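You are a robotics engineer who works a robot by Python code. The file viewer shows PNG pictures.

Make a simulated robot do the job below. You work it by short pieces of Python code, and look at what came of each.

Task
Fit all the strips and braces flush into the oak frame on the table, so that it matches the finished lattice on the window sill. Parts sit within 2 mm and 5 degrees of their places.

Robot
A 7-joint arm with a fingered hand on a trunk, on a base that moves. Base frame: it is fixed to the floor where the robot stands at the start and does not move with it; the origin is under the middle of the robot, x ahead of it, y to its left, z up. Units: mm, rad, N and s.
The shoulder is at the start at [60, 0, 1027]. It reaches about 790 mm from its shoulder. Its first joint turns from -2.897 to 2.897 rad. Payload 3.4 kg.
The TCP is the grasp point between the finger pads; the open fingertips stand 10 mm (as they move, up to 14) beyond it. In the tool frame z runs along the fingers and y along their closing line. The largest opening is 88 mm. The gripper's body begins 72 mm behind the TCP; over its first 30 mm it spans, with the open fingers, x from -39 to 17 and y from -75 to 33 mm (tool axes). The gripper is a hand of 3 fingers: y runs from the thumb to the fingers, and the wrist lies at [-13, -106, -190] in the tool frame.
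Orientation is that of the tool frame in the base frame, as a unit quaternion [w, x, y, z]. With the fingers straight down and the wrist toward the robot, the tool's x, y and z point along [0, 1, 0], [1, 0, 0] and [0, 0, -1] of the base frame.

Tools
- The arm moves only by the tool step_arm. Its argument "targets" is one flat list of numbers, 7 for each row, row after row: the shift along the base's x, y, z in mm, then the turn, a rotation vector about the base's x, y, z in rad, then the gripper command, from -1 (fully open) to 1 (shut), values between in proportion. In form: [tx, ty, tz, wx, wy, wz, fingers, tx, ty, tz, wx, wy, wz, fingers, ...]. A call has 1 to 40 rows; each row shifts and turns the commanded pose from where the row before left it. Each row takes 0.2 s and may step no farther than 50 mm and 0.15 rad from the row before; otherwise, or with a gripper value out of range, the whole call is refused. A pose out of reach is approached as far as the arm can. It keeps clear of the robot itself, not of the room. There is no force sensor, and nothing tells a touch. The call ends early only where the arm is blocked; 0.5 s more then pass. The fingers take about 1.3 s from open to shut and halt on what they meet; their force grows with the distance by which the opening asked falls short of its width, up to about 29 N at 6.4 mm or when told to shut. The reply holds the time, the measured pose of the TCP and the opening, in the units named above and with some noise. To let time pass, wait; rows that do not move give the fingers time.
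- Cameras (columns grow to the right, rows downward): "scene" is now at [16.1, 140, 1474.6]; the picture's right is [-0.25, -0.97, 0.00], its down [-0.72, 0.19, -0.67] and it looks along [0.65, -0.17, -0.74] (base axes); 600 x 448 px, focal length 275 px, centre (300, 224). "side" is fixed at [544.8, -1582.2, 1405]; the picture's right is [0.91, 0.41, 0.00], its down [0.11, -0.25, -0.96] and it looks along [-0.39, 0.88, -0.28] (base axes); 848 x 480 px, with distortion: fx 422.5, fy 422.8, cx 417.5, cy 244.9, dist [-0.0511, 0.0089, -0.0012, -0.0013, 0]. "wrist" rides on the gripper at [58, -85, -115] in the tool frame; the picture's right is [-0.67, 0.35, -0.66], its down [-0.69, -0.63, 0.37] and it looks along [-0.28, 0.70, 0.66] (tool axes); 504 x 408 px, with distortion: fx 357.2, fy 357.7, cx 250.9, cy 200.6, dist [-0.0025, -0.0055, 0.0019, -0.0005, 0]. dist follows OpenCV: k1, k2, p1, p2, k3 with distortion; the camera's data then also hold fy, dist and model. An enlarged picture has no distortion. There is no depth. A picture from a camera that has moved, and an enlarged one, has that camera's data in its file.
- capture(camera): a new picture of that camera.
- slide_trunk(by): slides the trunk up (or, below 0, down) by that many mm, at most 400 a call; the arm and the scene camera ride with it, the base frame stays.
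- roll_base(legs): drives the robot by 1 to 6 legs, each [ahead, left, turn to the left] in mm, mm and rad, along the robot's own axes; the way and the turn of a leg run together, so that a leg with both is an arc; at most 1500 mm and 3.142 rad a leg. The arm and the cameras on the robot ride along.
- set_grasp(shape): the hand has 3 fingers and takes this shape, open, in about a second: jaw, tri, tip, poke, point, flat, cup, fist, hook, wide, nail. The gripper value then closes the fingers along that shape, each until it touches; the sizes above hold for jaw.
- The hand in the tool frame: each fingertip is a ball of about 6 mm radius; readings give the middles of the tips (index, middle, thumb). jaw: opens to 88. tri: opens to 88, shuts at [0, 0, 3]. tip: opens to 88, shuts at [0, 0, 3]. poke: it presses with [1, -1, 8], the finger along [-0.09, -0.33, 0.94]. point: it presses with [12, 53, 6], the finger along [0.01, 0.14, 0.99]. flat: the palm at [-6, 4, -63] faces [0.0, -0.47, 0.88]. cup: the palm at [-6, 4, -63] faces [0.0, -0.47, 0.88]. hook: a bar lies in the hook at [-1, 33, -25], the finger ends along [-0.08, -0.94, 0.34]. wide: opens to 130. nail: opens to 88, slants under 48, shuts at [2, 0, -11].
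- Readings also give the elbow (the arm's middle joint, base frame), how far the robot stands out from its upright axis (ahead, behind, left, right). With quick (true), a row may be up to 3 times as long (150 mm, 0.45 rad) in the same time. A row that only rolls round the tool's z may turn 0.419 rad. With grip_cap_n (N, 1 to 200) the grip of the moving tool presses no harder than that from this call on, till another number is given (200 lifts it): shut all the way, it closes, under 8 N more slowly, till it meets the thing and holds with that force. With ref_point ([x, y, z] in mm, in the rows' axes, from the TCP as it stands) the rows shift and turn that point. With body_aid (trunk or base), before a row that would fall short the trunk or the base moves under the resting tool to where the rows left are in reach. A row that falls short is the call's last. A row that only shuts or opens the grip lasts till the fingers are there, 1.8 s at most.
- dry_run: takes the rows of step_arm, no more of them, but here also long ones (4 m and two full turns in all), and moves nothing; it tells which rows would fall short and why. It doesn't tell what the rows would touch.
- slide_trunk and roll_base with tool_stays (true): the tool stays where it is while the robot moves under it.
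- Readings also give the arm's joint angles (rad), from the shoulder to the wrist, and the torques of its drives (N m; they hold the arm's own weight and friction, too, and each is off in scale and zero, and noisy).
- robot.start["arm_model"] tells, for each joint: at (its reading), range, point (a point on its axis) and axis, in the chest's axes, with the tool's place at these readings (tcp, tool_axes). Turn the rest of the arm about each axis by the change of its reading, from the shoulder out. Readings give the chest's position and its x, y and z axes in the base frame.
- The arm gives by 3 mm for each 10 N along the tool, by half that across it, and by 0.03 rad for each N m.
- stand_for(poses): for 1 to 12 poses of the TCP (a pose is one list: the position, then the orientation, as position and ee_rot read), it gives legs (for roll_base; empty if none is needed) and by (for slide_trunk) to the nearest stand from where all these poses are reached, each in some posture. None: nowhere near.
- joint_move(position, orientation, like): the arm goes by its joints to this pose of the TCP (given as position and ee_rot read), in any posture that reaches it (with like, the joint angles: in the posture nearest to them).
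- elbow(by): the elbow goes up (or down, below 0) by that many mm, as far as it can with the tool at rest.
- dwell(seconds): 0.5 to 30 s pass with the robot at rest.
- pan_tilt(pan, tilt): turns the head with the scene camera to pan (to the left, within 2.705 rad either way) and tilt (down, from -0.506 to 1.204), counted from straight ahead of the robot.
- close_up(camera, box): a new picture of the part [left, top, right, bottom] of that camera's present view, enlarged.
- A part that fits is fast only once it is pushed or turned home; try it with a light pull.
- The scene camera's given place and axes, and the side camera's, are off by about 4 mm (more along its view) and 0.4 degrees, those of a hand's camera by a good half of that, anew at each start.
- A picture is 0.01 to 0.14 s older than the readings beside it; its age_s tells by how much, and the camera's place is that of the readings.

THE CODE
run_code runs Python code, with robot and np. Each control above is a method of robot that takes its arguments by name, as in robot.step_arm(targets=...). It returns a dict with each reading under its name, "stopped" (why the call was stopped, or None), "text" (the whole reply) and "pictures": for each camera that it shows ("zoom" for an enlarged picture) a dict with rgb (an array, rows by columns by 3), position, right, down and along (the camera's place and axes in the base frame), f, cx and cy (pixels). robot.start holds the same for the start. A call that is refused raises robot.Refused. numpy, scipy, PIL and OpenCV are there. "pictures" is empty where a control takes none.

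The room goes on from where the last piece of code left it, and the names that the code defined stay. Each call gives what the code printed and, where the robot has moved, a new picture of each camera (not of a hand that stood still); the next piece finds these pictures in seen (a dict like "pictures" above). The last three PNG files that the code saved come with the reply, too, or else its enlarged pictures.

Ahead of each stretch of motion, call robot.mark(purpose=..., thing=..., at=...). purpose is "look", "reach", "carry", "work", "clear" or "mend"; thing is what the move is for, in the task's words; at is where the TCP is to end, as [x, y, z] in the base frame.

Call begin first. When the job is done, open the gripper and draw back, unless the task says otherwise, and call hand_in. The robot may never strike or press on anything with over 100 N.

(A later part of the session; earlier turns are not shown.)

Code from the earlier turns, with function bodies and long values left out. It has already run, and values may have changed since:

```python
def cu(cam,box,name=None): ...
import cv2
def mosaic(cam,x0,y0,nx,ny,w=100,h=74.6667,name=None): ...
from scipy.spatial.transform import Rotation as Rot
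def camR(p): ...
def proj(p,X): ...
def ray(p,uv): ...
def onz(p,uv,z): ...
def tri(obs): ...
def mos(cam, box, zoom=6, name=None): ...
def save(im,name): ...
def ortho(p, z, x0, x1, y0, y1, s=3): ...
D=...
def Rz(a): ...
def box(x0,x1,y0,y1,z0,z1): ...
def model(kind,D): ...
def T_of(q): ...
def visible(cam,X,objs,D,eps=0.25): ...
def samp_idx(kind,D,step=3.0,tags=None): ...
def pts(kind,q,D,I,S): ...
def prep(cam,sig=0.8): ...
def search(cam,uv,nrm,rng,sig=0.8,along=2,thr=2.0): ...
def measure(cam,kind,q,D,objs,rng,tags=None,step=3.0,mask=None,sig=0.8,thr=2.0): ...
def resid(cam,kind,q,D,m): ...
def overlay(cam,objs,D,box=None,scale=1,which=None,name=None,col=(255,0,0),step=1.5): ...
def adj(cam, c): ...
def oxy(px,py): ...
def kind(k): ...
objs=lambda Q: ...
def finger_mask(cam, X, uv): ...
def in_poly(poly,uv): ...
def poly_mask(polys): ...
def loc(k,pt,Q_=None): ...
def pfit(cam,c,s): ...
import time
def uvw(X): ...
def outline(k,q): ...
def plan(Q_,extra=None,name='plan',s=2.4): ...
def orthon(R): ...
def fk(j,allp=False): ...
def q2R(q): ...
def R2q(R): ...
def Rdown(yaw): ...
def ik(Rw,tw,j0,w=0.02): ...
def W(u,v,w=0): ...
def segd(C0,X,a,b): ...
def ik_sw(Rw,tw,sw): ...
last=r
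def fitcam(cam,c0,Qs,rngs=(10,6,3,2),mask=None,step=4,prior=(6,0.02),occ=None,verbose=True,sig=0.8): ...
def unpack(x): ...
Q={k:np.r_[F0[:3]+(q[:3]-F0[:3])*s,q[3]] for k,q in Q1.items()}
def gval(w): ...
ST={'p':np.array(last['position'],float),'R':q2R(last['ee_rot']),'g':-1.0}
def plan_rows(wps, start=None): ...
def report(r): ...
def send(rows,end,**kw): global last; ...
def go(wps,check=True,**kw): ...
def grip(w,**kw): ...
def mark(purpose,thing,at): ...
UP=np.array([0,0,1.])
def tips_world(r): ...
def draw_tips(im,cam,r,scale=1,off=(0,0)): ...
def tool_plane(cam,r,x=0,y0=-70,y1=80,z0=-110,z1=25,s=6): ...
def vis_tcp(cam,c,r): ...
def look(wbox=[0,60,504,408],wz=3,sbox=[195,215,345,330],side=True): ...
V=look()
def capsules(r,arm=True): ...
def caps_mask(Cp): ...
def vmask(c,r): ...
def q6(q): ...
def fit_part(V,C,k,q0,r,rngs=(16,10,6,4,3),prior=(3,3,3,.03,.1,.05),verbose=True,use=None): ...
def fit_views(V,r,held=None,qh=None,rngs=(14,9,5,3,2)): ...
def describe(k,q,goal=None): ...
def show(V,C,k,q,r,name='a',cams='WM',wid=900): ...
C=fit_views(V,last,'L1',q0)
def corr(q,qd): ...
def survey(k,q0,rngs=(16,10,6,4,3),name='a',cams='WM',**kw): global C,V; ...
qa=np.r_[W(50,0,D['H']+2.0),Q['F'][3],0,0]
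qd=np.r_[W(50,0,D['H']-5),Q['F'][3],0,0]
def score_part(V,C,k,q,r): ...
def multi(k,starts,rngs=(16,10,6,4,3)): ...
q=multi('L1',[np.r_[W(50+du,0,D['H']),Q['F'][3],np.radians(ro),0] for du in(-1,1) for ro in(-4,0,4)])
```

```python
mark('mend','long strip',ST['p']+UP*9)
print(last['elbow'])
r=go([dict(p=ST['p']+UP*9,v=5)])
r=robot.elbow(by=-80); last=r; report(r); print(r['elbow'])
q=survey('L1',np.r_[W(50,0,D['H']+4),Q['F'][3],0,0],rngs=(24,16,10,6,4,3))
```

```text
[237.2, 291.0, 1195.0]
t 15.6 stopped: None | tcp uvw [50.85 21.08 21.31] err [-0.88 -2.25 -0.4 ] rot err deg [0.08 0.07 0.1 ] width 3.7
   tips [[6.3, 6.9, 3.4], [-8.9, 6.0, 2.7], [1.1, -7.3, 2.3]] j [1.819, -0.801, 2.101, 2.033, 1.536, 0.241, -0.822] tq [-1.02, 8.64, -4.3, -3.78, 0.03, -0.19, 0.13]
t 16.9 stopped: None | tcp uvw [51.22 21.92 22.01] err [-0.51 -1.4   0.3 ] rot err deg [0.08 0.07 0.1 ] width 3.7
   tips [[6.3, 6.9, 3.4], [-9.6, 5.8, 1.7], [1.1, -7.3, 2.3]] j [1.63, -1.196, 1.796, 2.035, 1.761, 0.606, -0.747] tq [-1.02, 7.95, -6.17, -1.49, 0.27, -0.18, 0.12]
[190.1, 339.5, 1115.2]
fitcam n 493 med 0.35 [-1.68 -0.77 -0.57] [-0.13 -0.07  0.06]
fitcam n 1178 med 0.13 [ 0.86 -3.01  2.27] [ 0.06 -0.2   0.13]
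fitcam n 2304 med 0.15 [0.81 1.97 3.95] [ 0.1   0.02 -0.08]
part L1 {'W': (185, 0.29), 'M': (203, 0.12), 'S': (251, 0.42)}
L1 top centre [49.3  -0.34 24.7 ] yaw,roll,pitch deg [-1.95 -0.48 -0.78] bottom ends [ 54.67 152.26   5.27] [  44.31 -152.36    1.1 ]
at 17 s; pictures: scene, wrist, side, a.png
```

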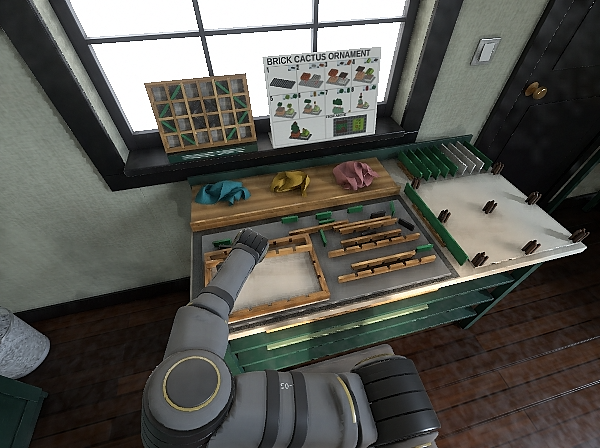

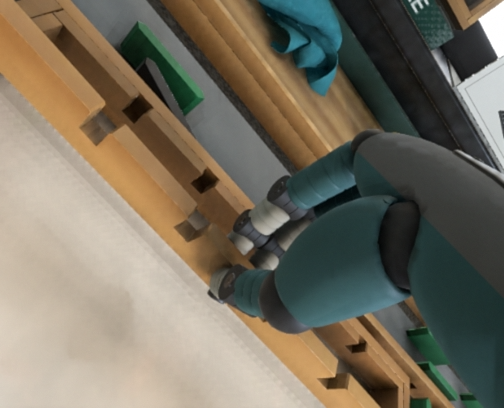

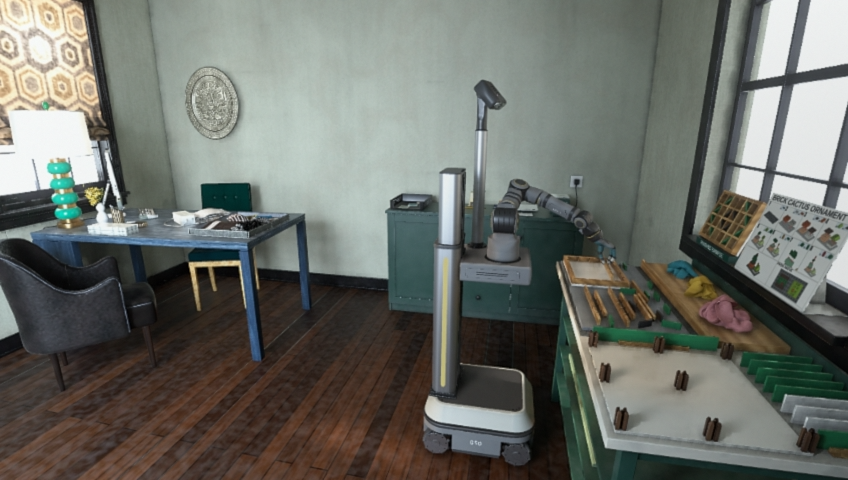

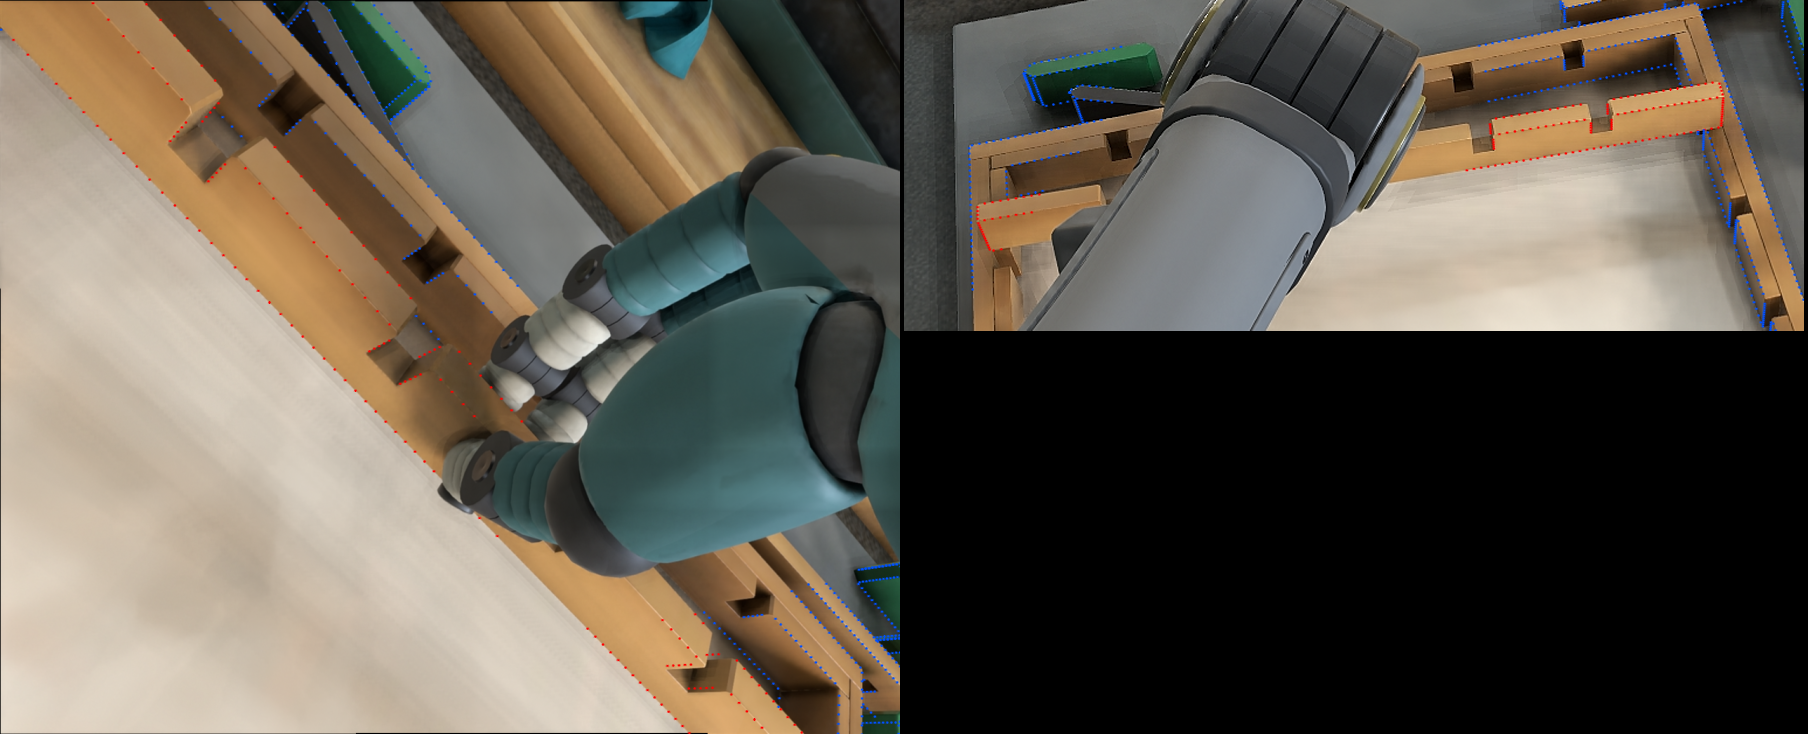

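```python
def pose_end(k,end,u,v,w,yaw,pitch,roll=0):
    # pose from the bottom middle of one end (end=+1 or -1), angles in degrees relative to the frame
    kd=kind(k); L={'L':D['LL'],'S':D['LS'],'B':D['LB']}[kd]/2; H=D['HB'] if kd=='B' else D['H']
    q=np.r_[0,0,0,Q['F'][3]+np.radians(yaw),np.radians(roll),np.radians(pitch)]; R,_=T_of(q)
    q[:3]=W(u,v,w)-R@[end*L,0,-H]; return q
qd=pose_end('L1',-1,50,-150.7,1.3,0,-1.6)
r=go([dict(**corr(q,qd),v=3)])
q=survey('L1',qd)
```

```text
t 18.2 stopped: None | tcp uvw [50.96 24.73 24.61] err [-0.63 -0.1   0.21] rot err deg [ 0.13 -0.2  -0.15] width 4.1
   tips [[3.1, 7.3, 2.4], [-10.0, 6.8, 1.8], [1.1, -7.3, 2.3]] j [1.651, -1.133, 1.822, 2.039, 1.773, 0.585, -0.82] tq [-0.61, 8.63, -5.96, -1.86, 0.24, -0.16, 0.08]
fitcam n 494 med 0.36 [-1.63 -0.16 -0.85] [-0.21 -0.01 -0.01]
fitcam n 1170 med 0.12 [ 0.87 -3.05  2.31] [ 0.06 -0.2   0.13]
fitcam n 2305 med 0.15 [0.79 1.95 3.97] [ 0.1   0.02 -0.08]
part L1 {'W': (83, 1.92), 'M': (174, 0.57), 'S': (206, 0.86)}
L1 top centre [51.43  1.19 24.61] yaw,roll,pitch deg [-1.39  0.38 -1.92] bottom ends [ 55.01 154.2    8.22] [  47.6  -150.37   -2.01]
at 18 s; pictures: scene, wrist, side, a.png
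```

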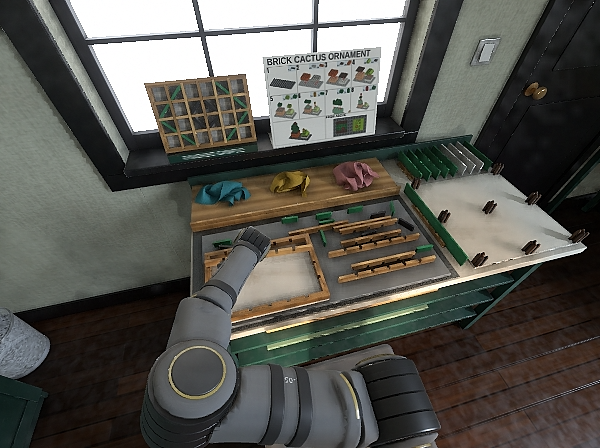

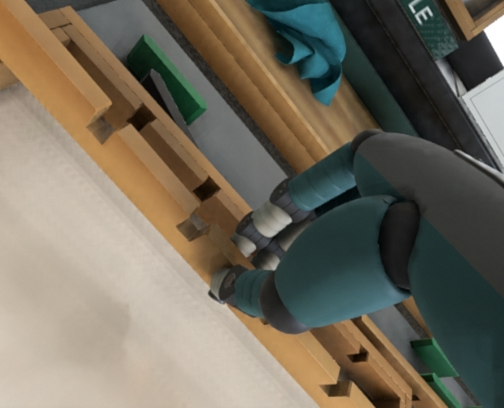

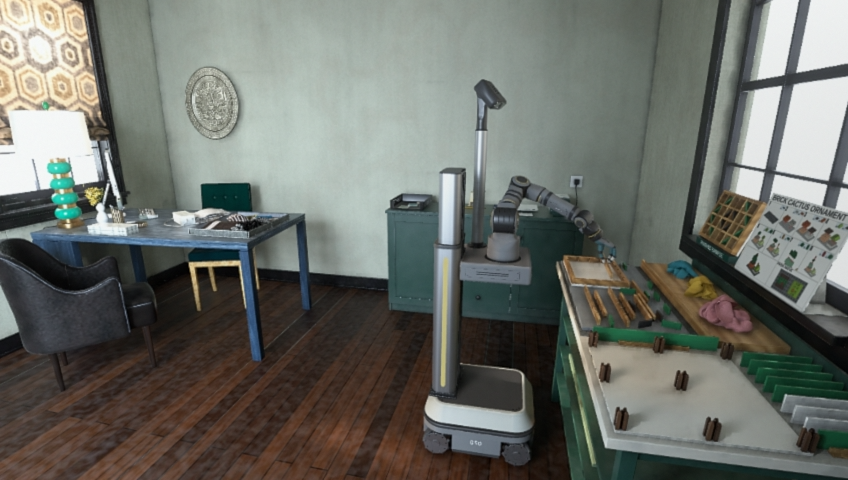

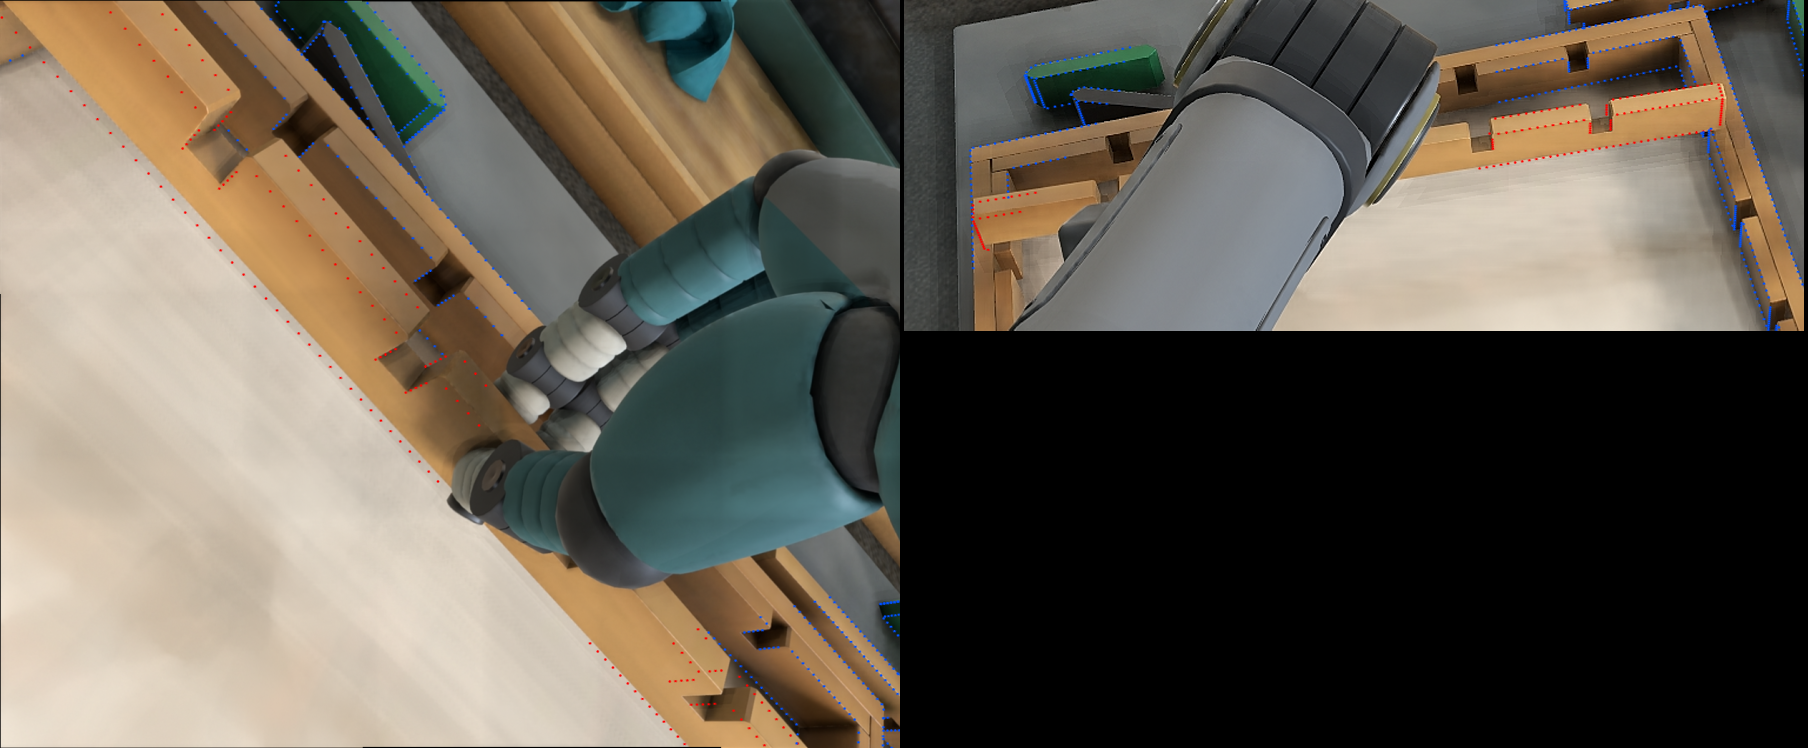

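```python
src=r'''
from scipy.ndimage import distance_transform_edt
def dtmaps(cam,nb=12):
    # distance to the nearest edge of about each direction
    if 'dt' in cam: return cam['dt']
    G=prep(cam,1.0); gx=np.gradient(G,axis=2);gy=np.gradient(G,axis=1)
    a=(gx*gx).sum(0);b=(gx*gy).sum(0);c=(gy*gy).sum(0)
    a,b,c=[cv2.GaussianBlur(m,(0,0),1.2) for m in(a,b,c)]
    ang=0.5*np.arctan2(2*b,a-c); mag=np.sqrt(np.sqrt((a-c)**2+4*b*b))
    yy,xx=np.mgrid[:mag.shape[0],:mag.shape[1]].astype(np.float32); cs,sn=np.cos(ang).astype(np.float32),np.sin(ang).astype(np.float32)
    e=(mag>0.9)&(mag>=cv2.remap(mag,xx+cs,yy+sn,1))&(mag>=cv2.remap(mag,xx-cs,yy-sn,1))
    out=[]
    for i in range(nb):
        d=np.abs((ang-i*np.pi/nb+np.pi/2)%np.pi-np.pi/2)
        out.append(cv2.distanceTransform((~(e&(d<np.radians(12)))).astype(np.uint8),cv2.DIST_L2,3))
    cam['dt']=np.array(out); return cam['dt']
def gsearch(V,C,k,q0,r,sig=(3,3,3,.04,.08,.04),N=1500,it=7,seed=0,use=None,top=3):
    q0=q6(q0);kd=kind(k);ob=objs({**Q,k:q0});rng=np.random.default_rng(seed);dat=[]
    I,S=samp_idx(kd,D,2 if kd=='B' else 4); Xl,Tl=pts(kd,np.zeros(4),D,I,S); X,Tn=pts(kd,q0,D,I,S)
    for c in (use or V):
        ca=adj(V[c],C[c]); uv=proj(ca,X); h,w=ca['rgb'].shape[:2]; u2=proj(ca,X+Tn)-uv
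        sc=ca['f']/((X-ca['position'])@camR(ca)[2])
        v=visible(ca,X,ob,D)&vmask(c,r)(ca,X,uv)&(uv>8).all(1)&(uv<[w-8,h-8]).all(1)&(np.linalg.norm(u2,axis=1)>0.25*sc)
        if v.sum()<4: continue
        b=np.round((np.arctan2(u2[v,0],-u2[v,1])%np.pi)/np.pi*12).astype(int)%12
        tags=np.array([e[2] for e in model(kd,D)[0]])[I][v]
        dat.append((ca,Xl[v],b,dtmaps(V[c]),sc[v],np.where((tags=='top')|(tags=='bot'),1.0,1.5)*{'W':1.5,'M':1,'S':0.5}[c]))
    def score(P,tol):
        R=Rot.from_euler('ZYX',P[:,[3,5,4]]).as_matrix(); s=0
        for ca,xl,b,dt,sc,wt in dat:
            uv=proj(ca,np.einsum('nij,mj->nmi',R,xl)+P[:,None,:3]); h,w=dt.shape[1:]
            d=dt[b[None],np.round(uv[...,1]).astype(int).clip(0,h-1),np.round(uv[...,0]).astype(int).clip(0,w-1)]
            s=s+(wt/(1+(d/np.maximum(tol*sc,1.0))**2)).sum(1)
        return s-1.0*(((P-q0)/sig)**2).sum(1)
    sig=np.array(sig); P=q0+rng.normal(size=(N*3,6))*sig
    for i,tol in enumerate(np.geomspace(1.5,0.25,it)):
        s=score(P,tol); E=P[np.argsort(-s)[:40]]
        cov=np.cov(E.T)+np.diag((sig*0.03)**2)
        P=np.vstack([E,E[rng.integers(0,len(E),N)]+rng.multivariate_normal(np.zeros(6),cov*0.4,N)])
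    s=score(P,0.25); return P[s.argmax()]
def locate(k,q0,sig=(3,3,3,.04,.08,.04),seeds=2,use=None):
    best=None
    for sd in range(seeds):
        qg=gsearch(V,C,k,q0,last,sig,seed=sd,use=use); q=fit_part(V,C,k,qg,last,rngs=(6,4,3),verbose=False,use=use); sc=score_part(V,C,k,q,last)
        if best is None or sc>best[0]: best=(sc,q)
    q=fit_part(V,C,k,best[1],last,rngs=(3,),use=use); describe(k,q); return q
def survey(k,q0,sig=(3,3,3,.04,.08,.04),name='a',cams='WM',**kw):
    global V,C
    V=look(**kw); C=fit_views(V,last,k,q0)
    q=locate(k,q0,sig)
    if name: show(V,C,k,q,last,name,cams)
    return q
'''
open('lib7.py','w').write(src); exec(src)
t0=time.time(); q=locate('L1',qd); print(time.time()-t0); show(V,C,'L1',q,last)
```

```text
part L1 {'W': (190, 0.18), 'M': (196, 0.11), 'S': (282, 0.23)}
L1 top centre [48.56  1.79 29.45] yaw,roll,pitch deg [-3.2  -1.05 -0.16] bottom ends [ 57.47 154.     8.35] [  40.44 -150.35    7.53]
4.870532989501953
at 18 s; pictures: a.png
```

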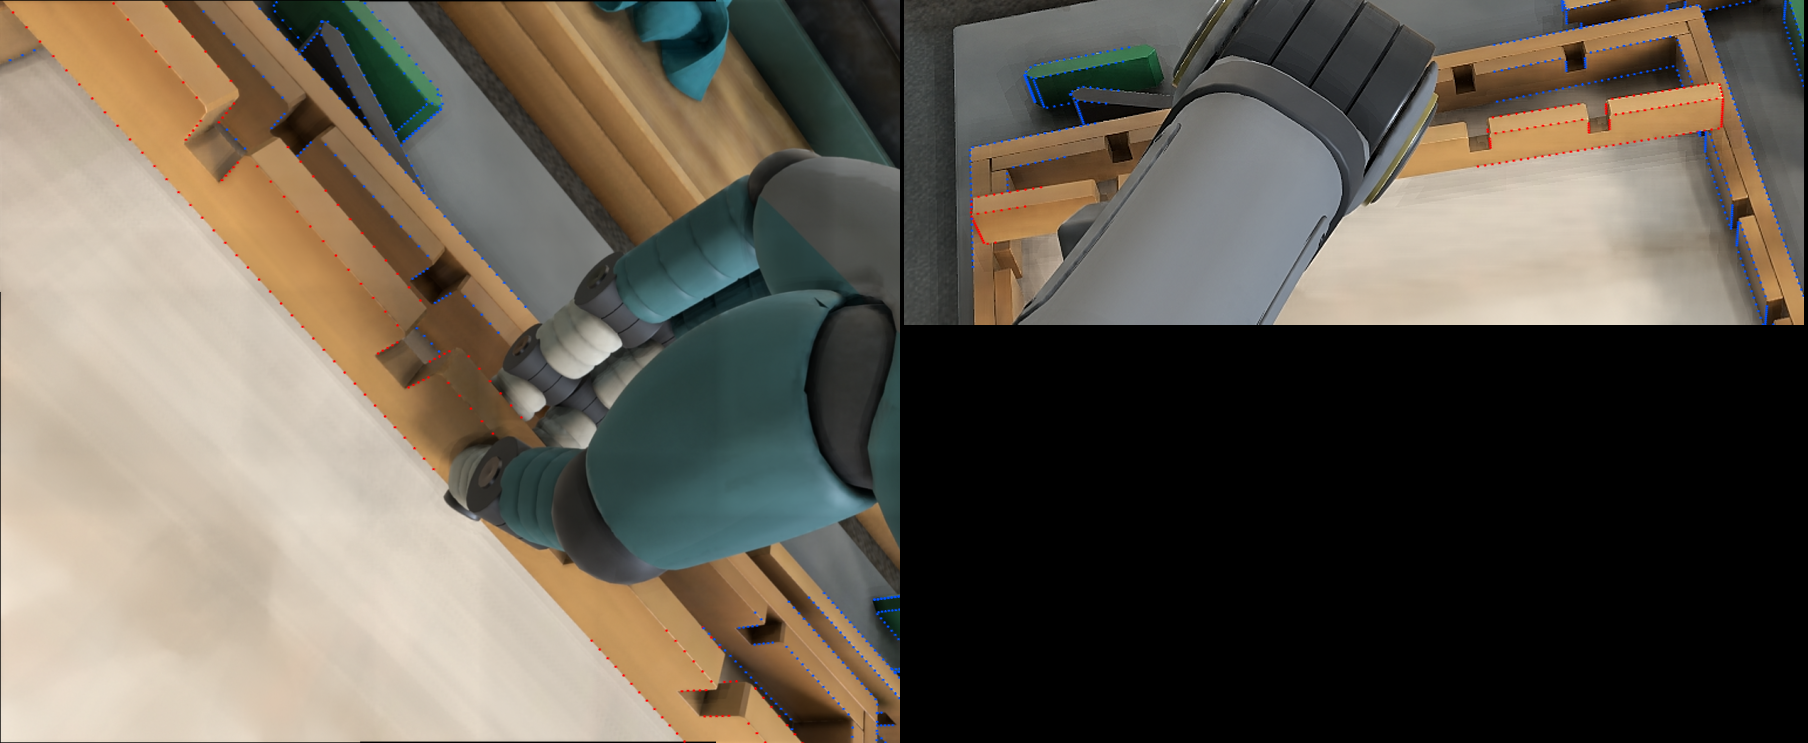

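```python
def inhand(q):
    p,R=vis_tcp(V['W'],C['W'],last); Rq,tq=T_of(q6(q)); Rr=(R@np.diag([1,-1,-1])).T@Rq
    print('in hand: centre',(tq-p)@R,'yaw,pitch,roll',np.degrees(Rot.from_matrix(Rr).as_euler('ZYX')))
inhand(q)
qd=pose_end('L1',-1,50,-150.7,3,0,-1.4)
r=go([dict(**corr(q,qd),v=6)])
q=survey('L1',qd); inhand(q)
```

```text
in hand: centre [-23.1   -2.39  -4.94] yaw,pitch,roll [-5.86 -1.53  1.68]
t 19.5 stopped: None | tcp uvw [52.1  22.77 25.21] err [ 0.46 -1.66  1.56] rot err deg [ 0.16 -0.29 -0.01] width 3.7
   tips [[3.1, 7.3, 2.4], [-9.3, 7.3, 2.3], [0.0, -8.4, 2.3]] j [1.689, -1.115, 1.831, 2.04, 1.831, 0.641, -0.941] tq [-0.27, 8.78, -5.36, -2.48, 0.31, -0.12, 0.08]
fitcam n 437 med 0.30 [-1.22 -1.09  0.43] [-0.21 -0.1   0.07]
fitcam n 1187 med 0.13 [ 0.82 -2.97  2.25] [ 0.06 -0.19  0.13]
fitcam n 2303 med 0.15 [0.8  1.94 3.86] [ 0.1   0.02 -0.08]
part L1 {'W': (200, 0.13), 'M': (157, 0.15), 'S': (313, 0.32)}
L1 top centre [50.97  0.15 27.49] yaw,roll,pitch deg [ 2.4   0.46 -2.09] bottom ends [ 44.39 153.1   11.54] [  57.14 -151.26    0.44]
in hand: centre [-22.74  -4.06  -3.34] yaw,pitch,roll [-3.61 -2.15  2.19]
at 20 s; pictures: scene, wrist, side, a.png
```

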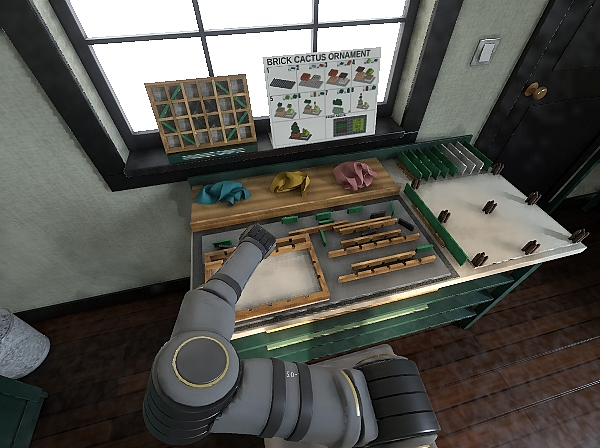

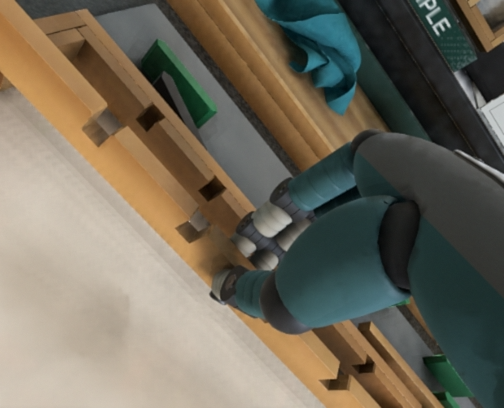

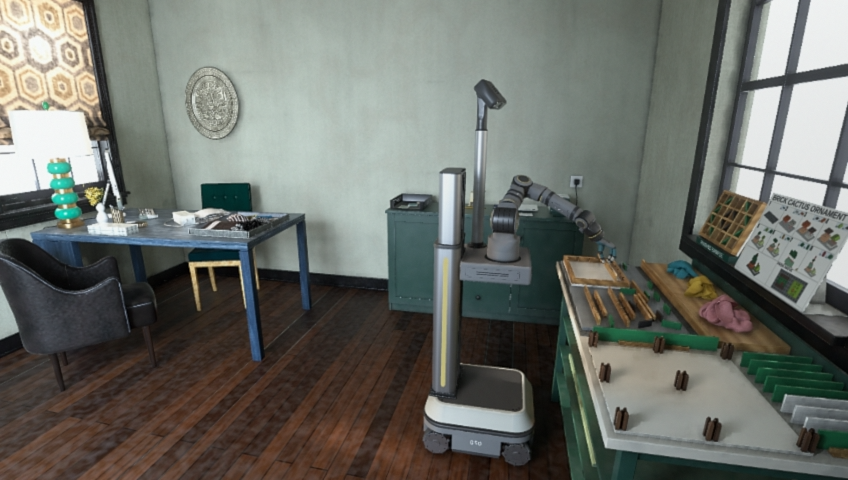

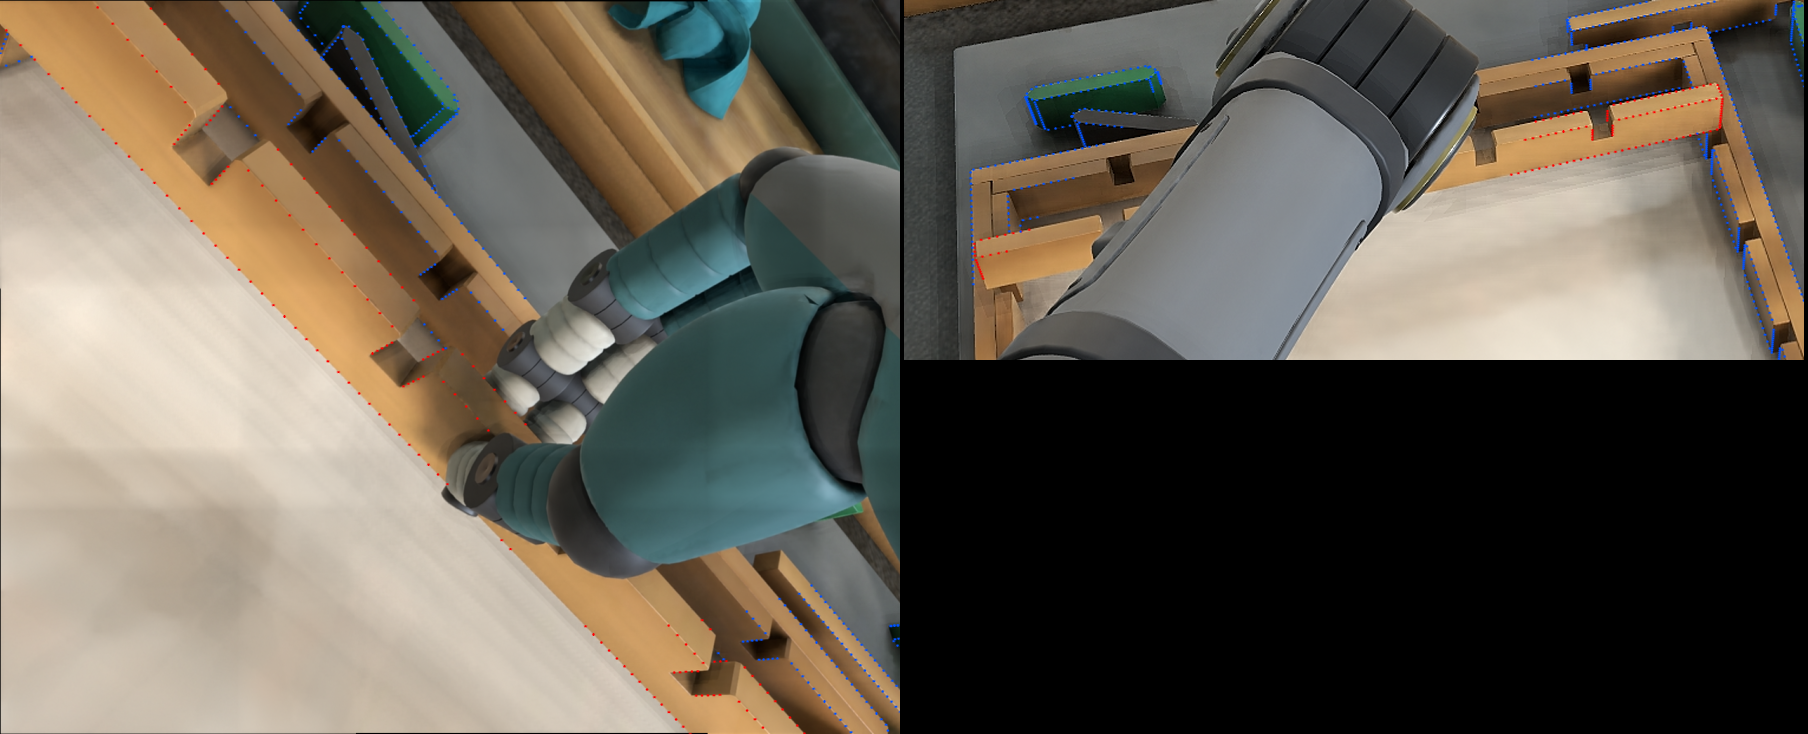

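```python
qd=pose_end('L1',-1,50,-150.7,3,0,-1.4)
r=go([dict(**corr(q,qd),v=6)],grip_cap_n=7)
q=survey('L1',qd,name=None); inhand(q)
```

```text
t 20.6 stopped: None | tcp uvw [51.55 24.1  25.21] err [-0.18 -1.22  1.09] rot err deg [ 0.35 -0.29  0.04] width 2.3
   tips [[4.9, 7.1, 3.0], [-9.3, 7.3, 2.3], [-0.5, -9.5, 3.1]] j [1.67, -1.122, 1.827, 2.035, 1.789, 0.606, -0.857] tq [-1.13, 7.96, -5.78, -2.14, 0.23, -0.3, 0.14]
fitcam n 443 med 0.31 [-2.45  0.12 -0.26] [-0.25 -0.1   0.09]
fitcam n 1167 med 0.12 [ 0.79 -2.98  2.27] [ 0.06 -0.19  0.13]
fitcam n 2298 med 0.15 [0.82 1.8  3.85] [ 0.1   0.01 -0.08]
part L1 {'W': (196, 0.17), 'M': (163, 0.1), 'S': (298, 0.27)}
L1 top centre [51.32  0.55 27.43] yaw,roll,pitch deg [ 3.52 -0.56 -2.1 ] bottom ends [ 42.14 153.37  11.5 ] [  60.82 -150.68    0.35]
in hand: centre [-23.99  -0.51  -3.84] yaw,pitch,roll [-0.11 -2.78  1.57]
at 21 s; pictures: scene, wrist, side, 282_zoom.png, 283_zoom.png, 284_zoom.png
```

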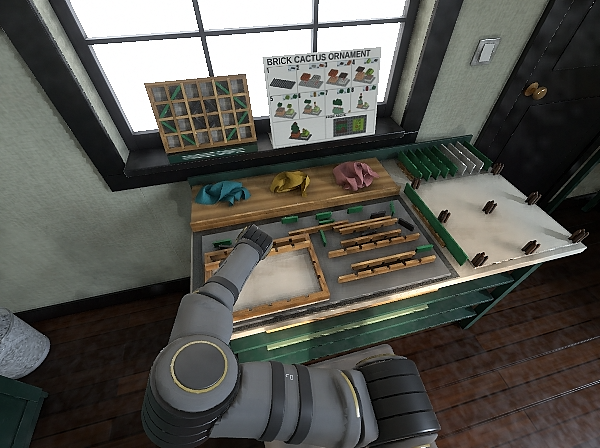

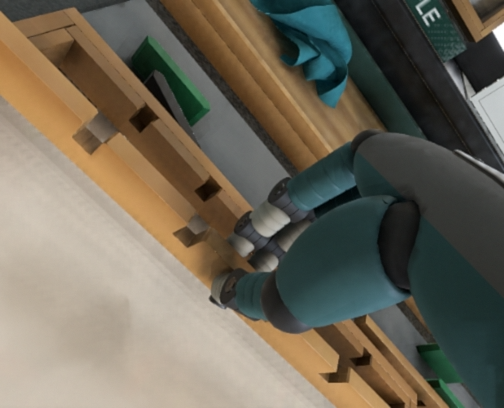

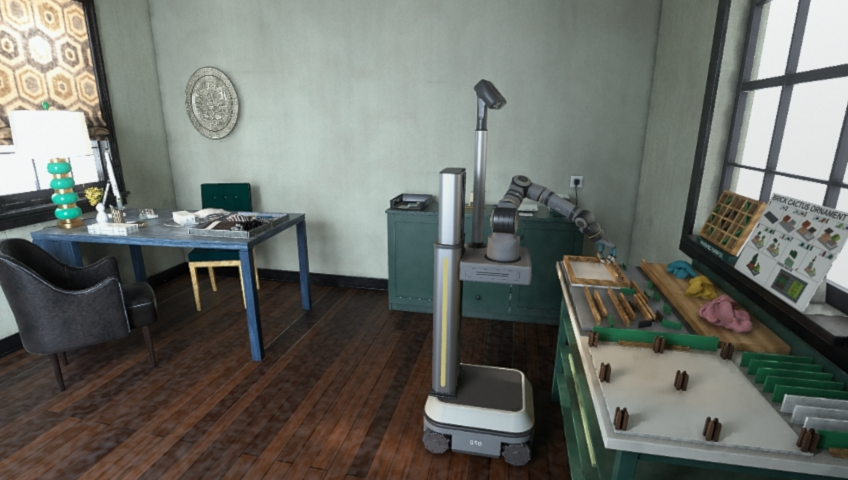

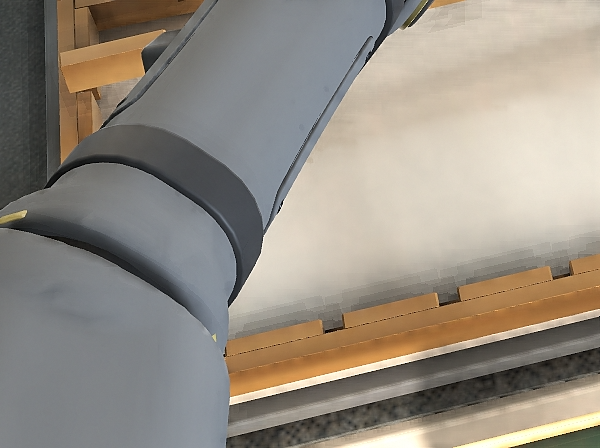

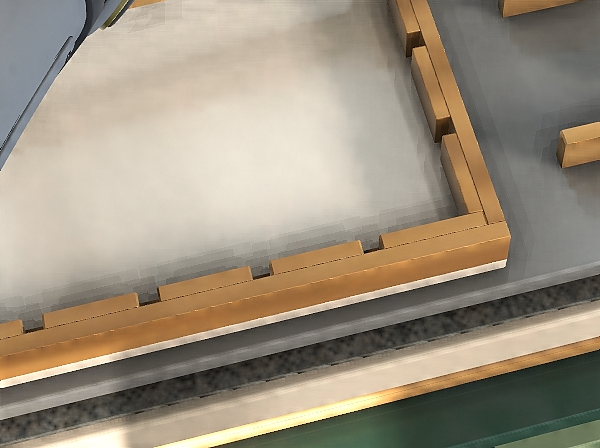

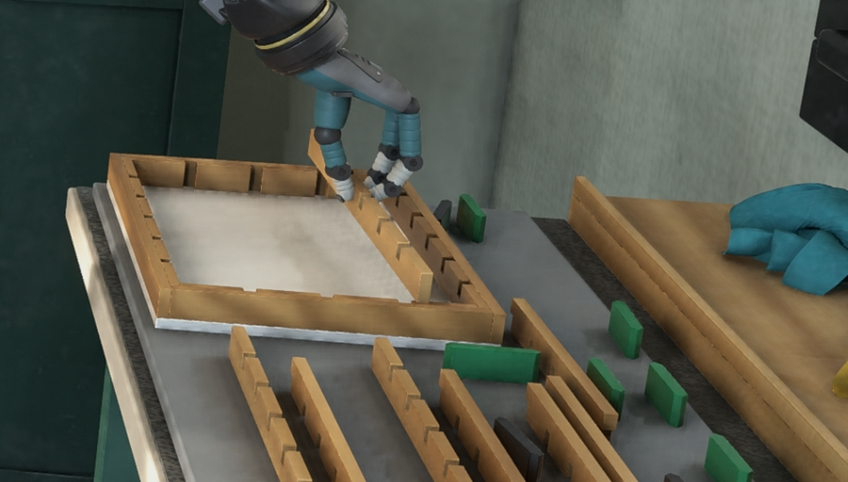

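```python
qd=pose_end('L1',-1,50,-150.7,0.5,0,-2.1)
r=go([dict(**corr(q,qd),v=6)])
q=survey('L1',qd,cams='M'); inhand(q)
```

```text
t 21.8 stopped: None | tcp uvw [51.8  23.85 24.21] err [-0.08 -1.68 -0.05] rot err deg [-0.26 -0.1   0.09] width 2.6
   tips [[4.9, 7.1, 3.0], [-9.3, 7.3, 2.3], [-0.2, -10.0, 3.0]] j [1.656, -1.136, 1.822, 2.018, 1.695, 0.585, -0.709] tq [-1.27, 7.9, -6.12, -2.43, 0.12, -0.33, 0.09]
fitcam n 476 med 0.35 [-2.5   0.16  0.13] [-0.12 -0.08  0.1 ]
fitcam n 1164 med 0.13 [ 0.82 -2.98  2.35] [ 0.06 -0.19  0.13]
fitcam n 2308 med 0.15 [0.85 1.91 3.9 ] [ 0.1   0.01 -0.08]
part L1 {'W': (197, 0.15), 'M': (192, 0.09), 'S': (271, 0.24)}
L1 top centre [49.38  1.1  26.35] yaw,roll,pitch deg [ 0.11 -0.66 -4.02] bottom ends [ 49.33 154.65  15.58] [  49.92 -149.43   -5.8 ]
in hand: centre [-23.34  -1.87  -3.75] yaw,pitch,roll [-0.19 -5.26  0.8 ]
at 22 s; pictures: scene, wrist, side, a.png
```

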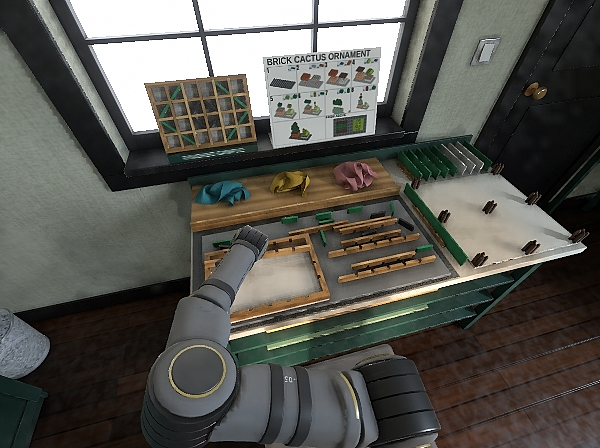

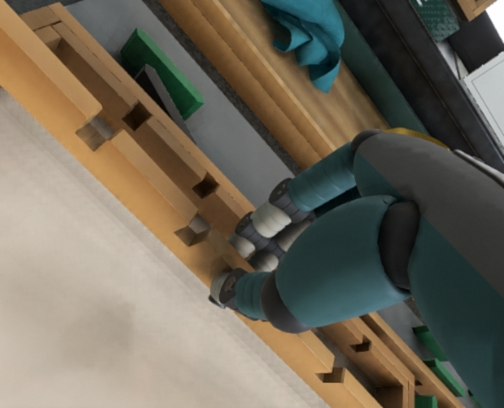

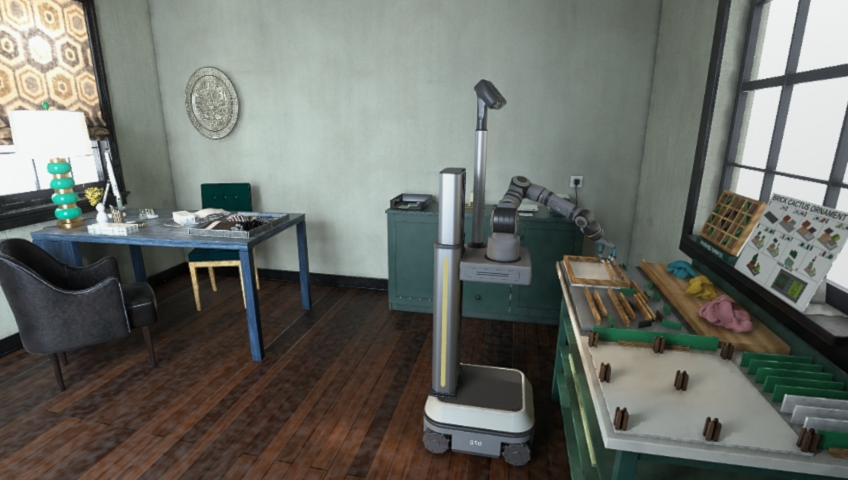

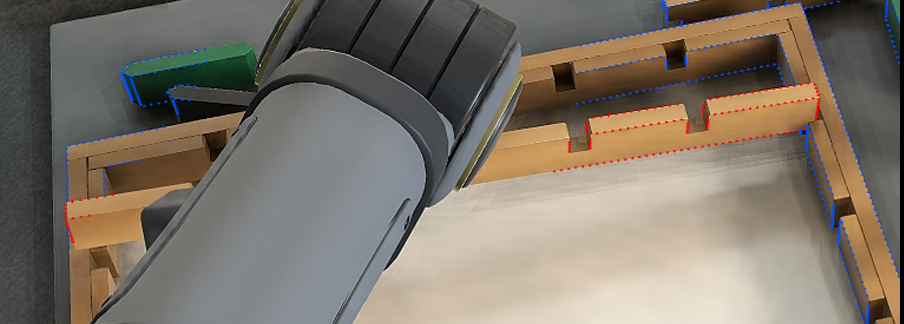

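```python
qd=pose_end('L1',-1,50,-152.5,-7,0,-1.8)
r=go([dict(**corr(q,qd),v=5)])
q=survey('L1',qd,cams='M'); inhand(q)
```

```text
t 23.1 stopped: None | tcp uvw [52.26 22.02 16.81] err [-0.25 -1.46  0.58] rot err deg [-0.09 -0.06  0.23] width 2.6
   tips [[4.9, 7.1, 3.0], [-9.3, 7.3, 2.3], [-0.2, -10.0, 3.0]] j [1.667, -1.164, 1.836, 1.993, 1.656, 0.579, -0.672] tq [-0.17, 8.05, -6.21, -2.01, 0.1, -0.24, 0.09]
fitcam n 460 med 0.33 [-1.54 -0.32  0.61] [-0.17 -0.17  0.22]
fitcam n 1168 med 0.13 [ 0.87 -3.01  2.33] [ 0.06 -0.2   0.13]
fitcam n 2294 med 0.15 [0.79 2.02 3.91] [ 0.1   0.02 -0.08]
part L1 {'W': (196, 0.19), 'M': (178, 0.08), 'S': (257, 0.28)}
L1 top centre [50.01 -0.95 19.1 ] yaw,roll,pitch deg [-0.04  0.03 -1.52] bottom ends [ 50.12 151.98   1.64] [  49.88 -152.74   -6.45]
in hand: centre [-23.28  -2.5   -2.8 ] yaw,pitch,roll [-0.27 -4.68  0.74]
at 23 s; pictures: scene, wrist, side, a.png
```

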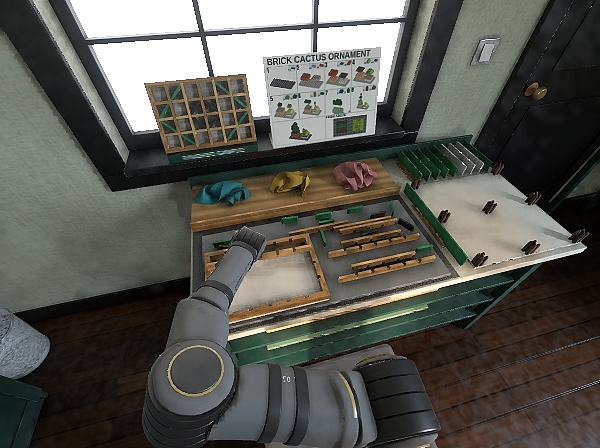

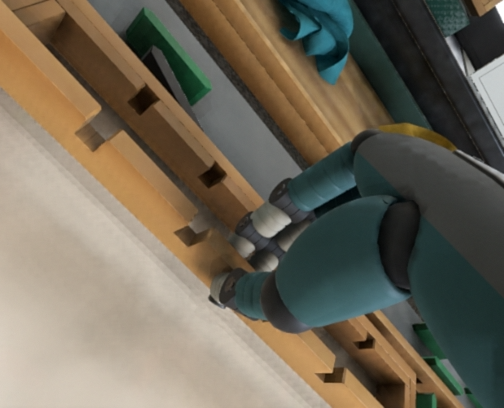

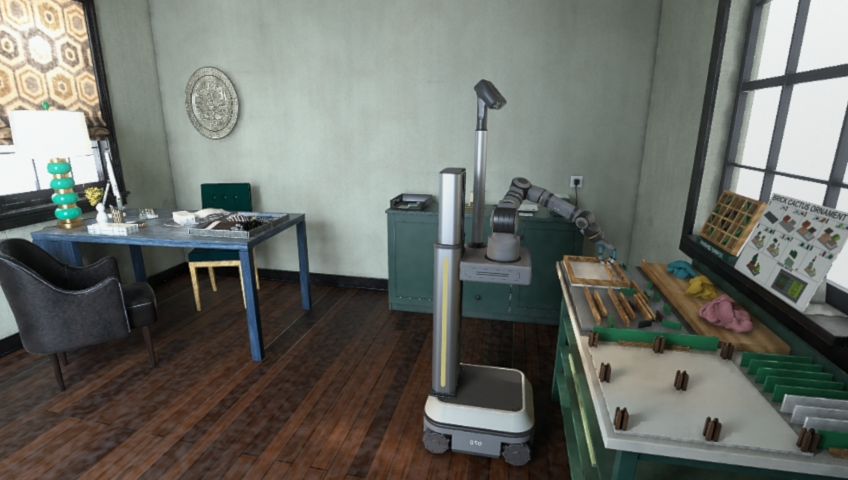

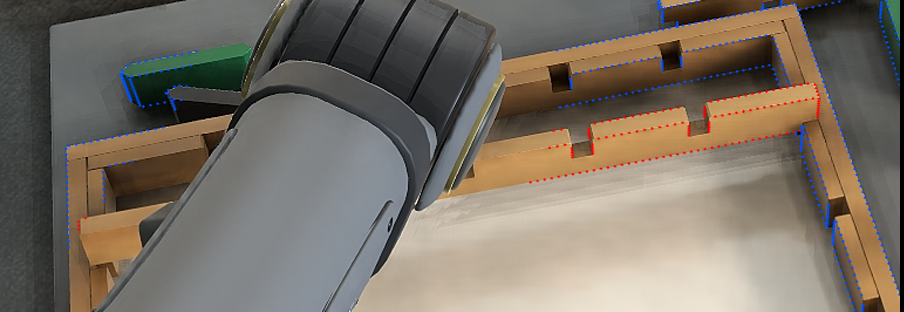

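```python
mark('carry','long strip',W(50,23,-3))
qa=pose_end('L1',-1,50,-152.6,-7,0,0); qd=pose_end('L1',-1,50,-152.4,-15,0,0)
r=go([dict(**corr(q,qa),v=3),dict(**corr(q,qd),v=5)])
q=survey('L1',qd,cams='M'); inhand(q)
```

```text
t 24.5 stopped: None | tcp uvw [51.96 23.61  4.41] err [-0.52 -0.76  1.41] rot err deg [ 0.13 -0.06  0.27] width 2.6
   tips [[4.9, 7.1, 3.0], [-9.3, 7.3, 2.3], [-0.2, -10.0, 3.0]] j [1.67, -1.194, 1.862, 1.981, 1.662, 0.555, -0.661] tq [-0.56, 8.21, -5.74, -1.85, 0.22, -0.36, 0.05]
fitcam n 411 med 0.37 [-0.75 -0.11 -0.05] [-0.18 -0.09  0.04]
fitcam n 1197 med 0.12 [ 0.85 -2.96  2.24] [ 0.06 -0.19  0.13]
fitcam n 2277 med 0.15 [0.8  1.94 3.85] [ 0.1   0.02 -0.08]
part L1 {'W': (195, 0.23), 'M': (171, 0.08), 'S': (223, 0.32)}
L1 top centre [50.15 -0.34  6.95] yaw,roll,pitch deg [-0.1   0.03 -0.62] bottom ends [ 50.4  152.3  -12.93] [  49.88 -152.51  -16.21]
in hand: centre [-23.57  -1.89  -1.31] yaw,pitch,roll [-0.49 -5.26  0.79]
at 24 s; pictures: scene, wrist, side, a.png
```

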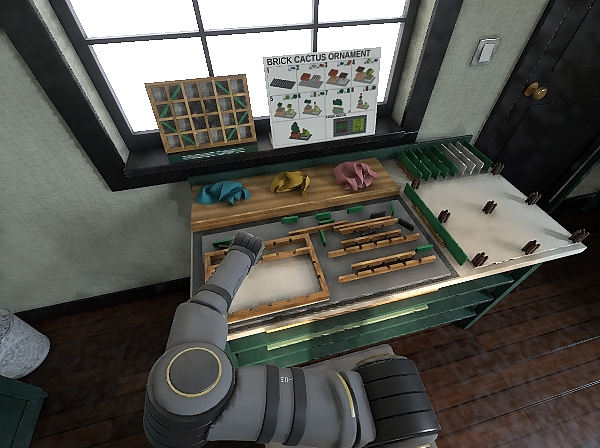

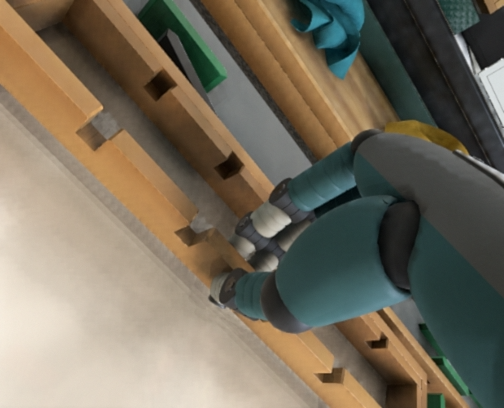

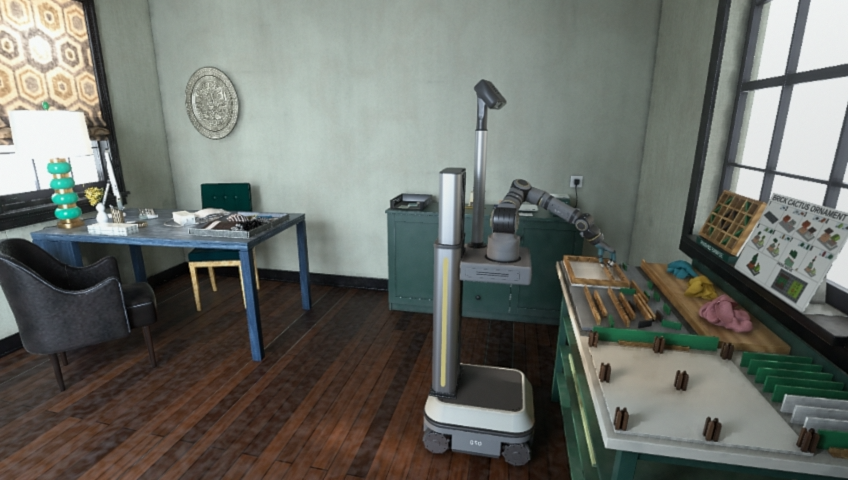

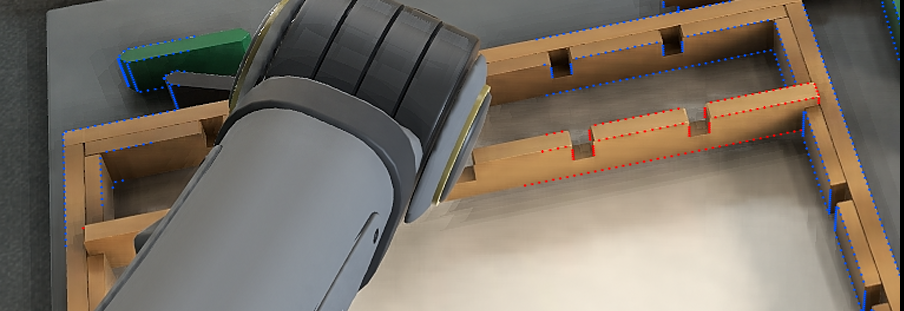

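```python
qd=pose_end('L1',-1,50,-152.4,-D['H']-1.5,0,0)
r=go([dict(**corr(q,qd),v=5)])
mark('clear','long strip',ST['p'])
r=grip(15)
q=survey('L1',np.r_[W(50,0,0),Q['F'][3],0,0],sig=(1,1,1.5,.005,.02,.01),cams='M')
```

```text
t 25.2 stopped: None | tcp uvw [51.33 23.53 -2.49] err [-0.96 -1.15  3.22] rot err deg [0.1  0.02 0.  ] width 2.5
   tips [[4.9, 7.1, 3.0], [-9.3, 7.3, 2.3], [0.9, -8.6, 3.4]] j [1.688, -1.169, 1.906, 1.974, 1.646, 0.508, -0.665] tq [-0.76, 8.88, -4.39, -1.83, 0.03, -0.04, 0.15]
t 26.4 stopped: None | tcp uvw [51.74 23.55 -4.49] err [-0.55 -1.13  1.22] rot err deg [ 0.02  0.11 -0.  ] width 12.3
   tips [[5.0, 12.5, 4.4], [-9.0, 13.7, 4.1], [0.1, -13.9, 3.3]] j [1.689, -1.171, 1.908, 1.972, 1.646, 0.506, -0.667] tq [-0.7, 8.66, -5.8, -1.89, 0.12, -0.29, 0.1]
fitcam n 323 med 0.32 [-1.57 -0.41  1.13] [-0.17 -0.09 -0.05]
fitcam n 1201 med 0.13 [ 0.97 -3.02  2.25] [ 0.06 -0.2   0.13]
fitcam n 2255 med 0.15 [0.83 2.04 3.84] [ 0.11  0.01 -0.08]
part L1 {'W': (194, 0.18), 'M': (167, 0.16), 'S': (234, 0.23)}
L1 top centre [49.91  0.16 -0.35] yaw,roll,pitch deg [-0.05 -0.08  0.01] bottom ends [ 50.07 152.57 -21.9 ] [  49.82 -152.26  -21.83]
at 26 s; pictures: scene, wrist, side, a.png
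```

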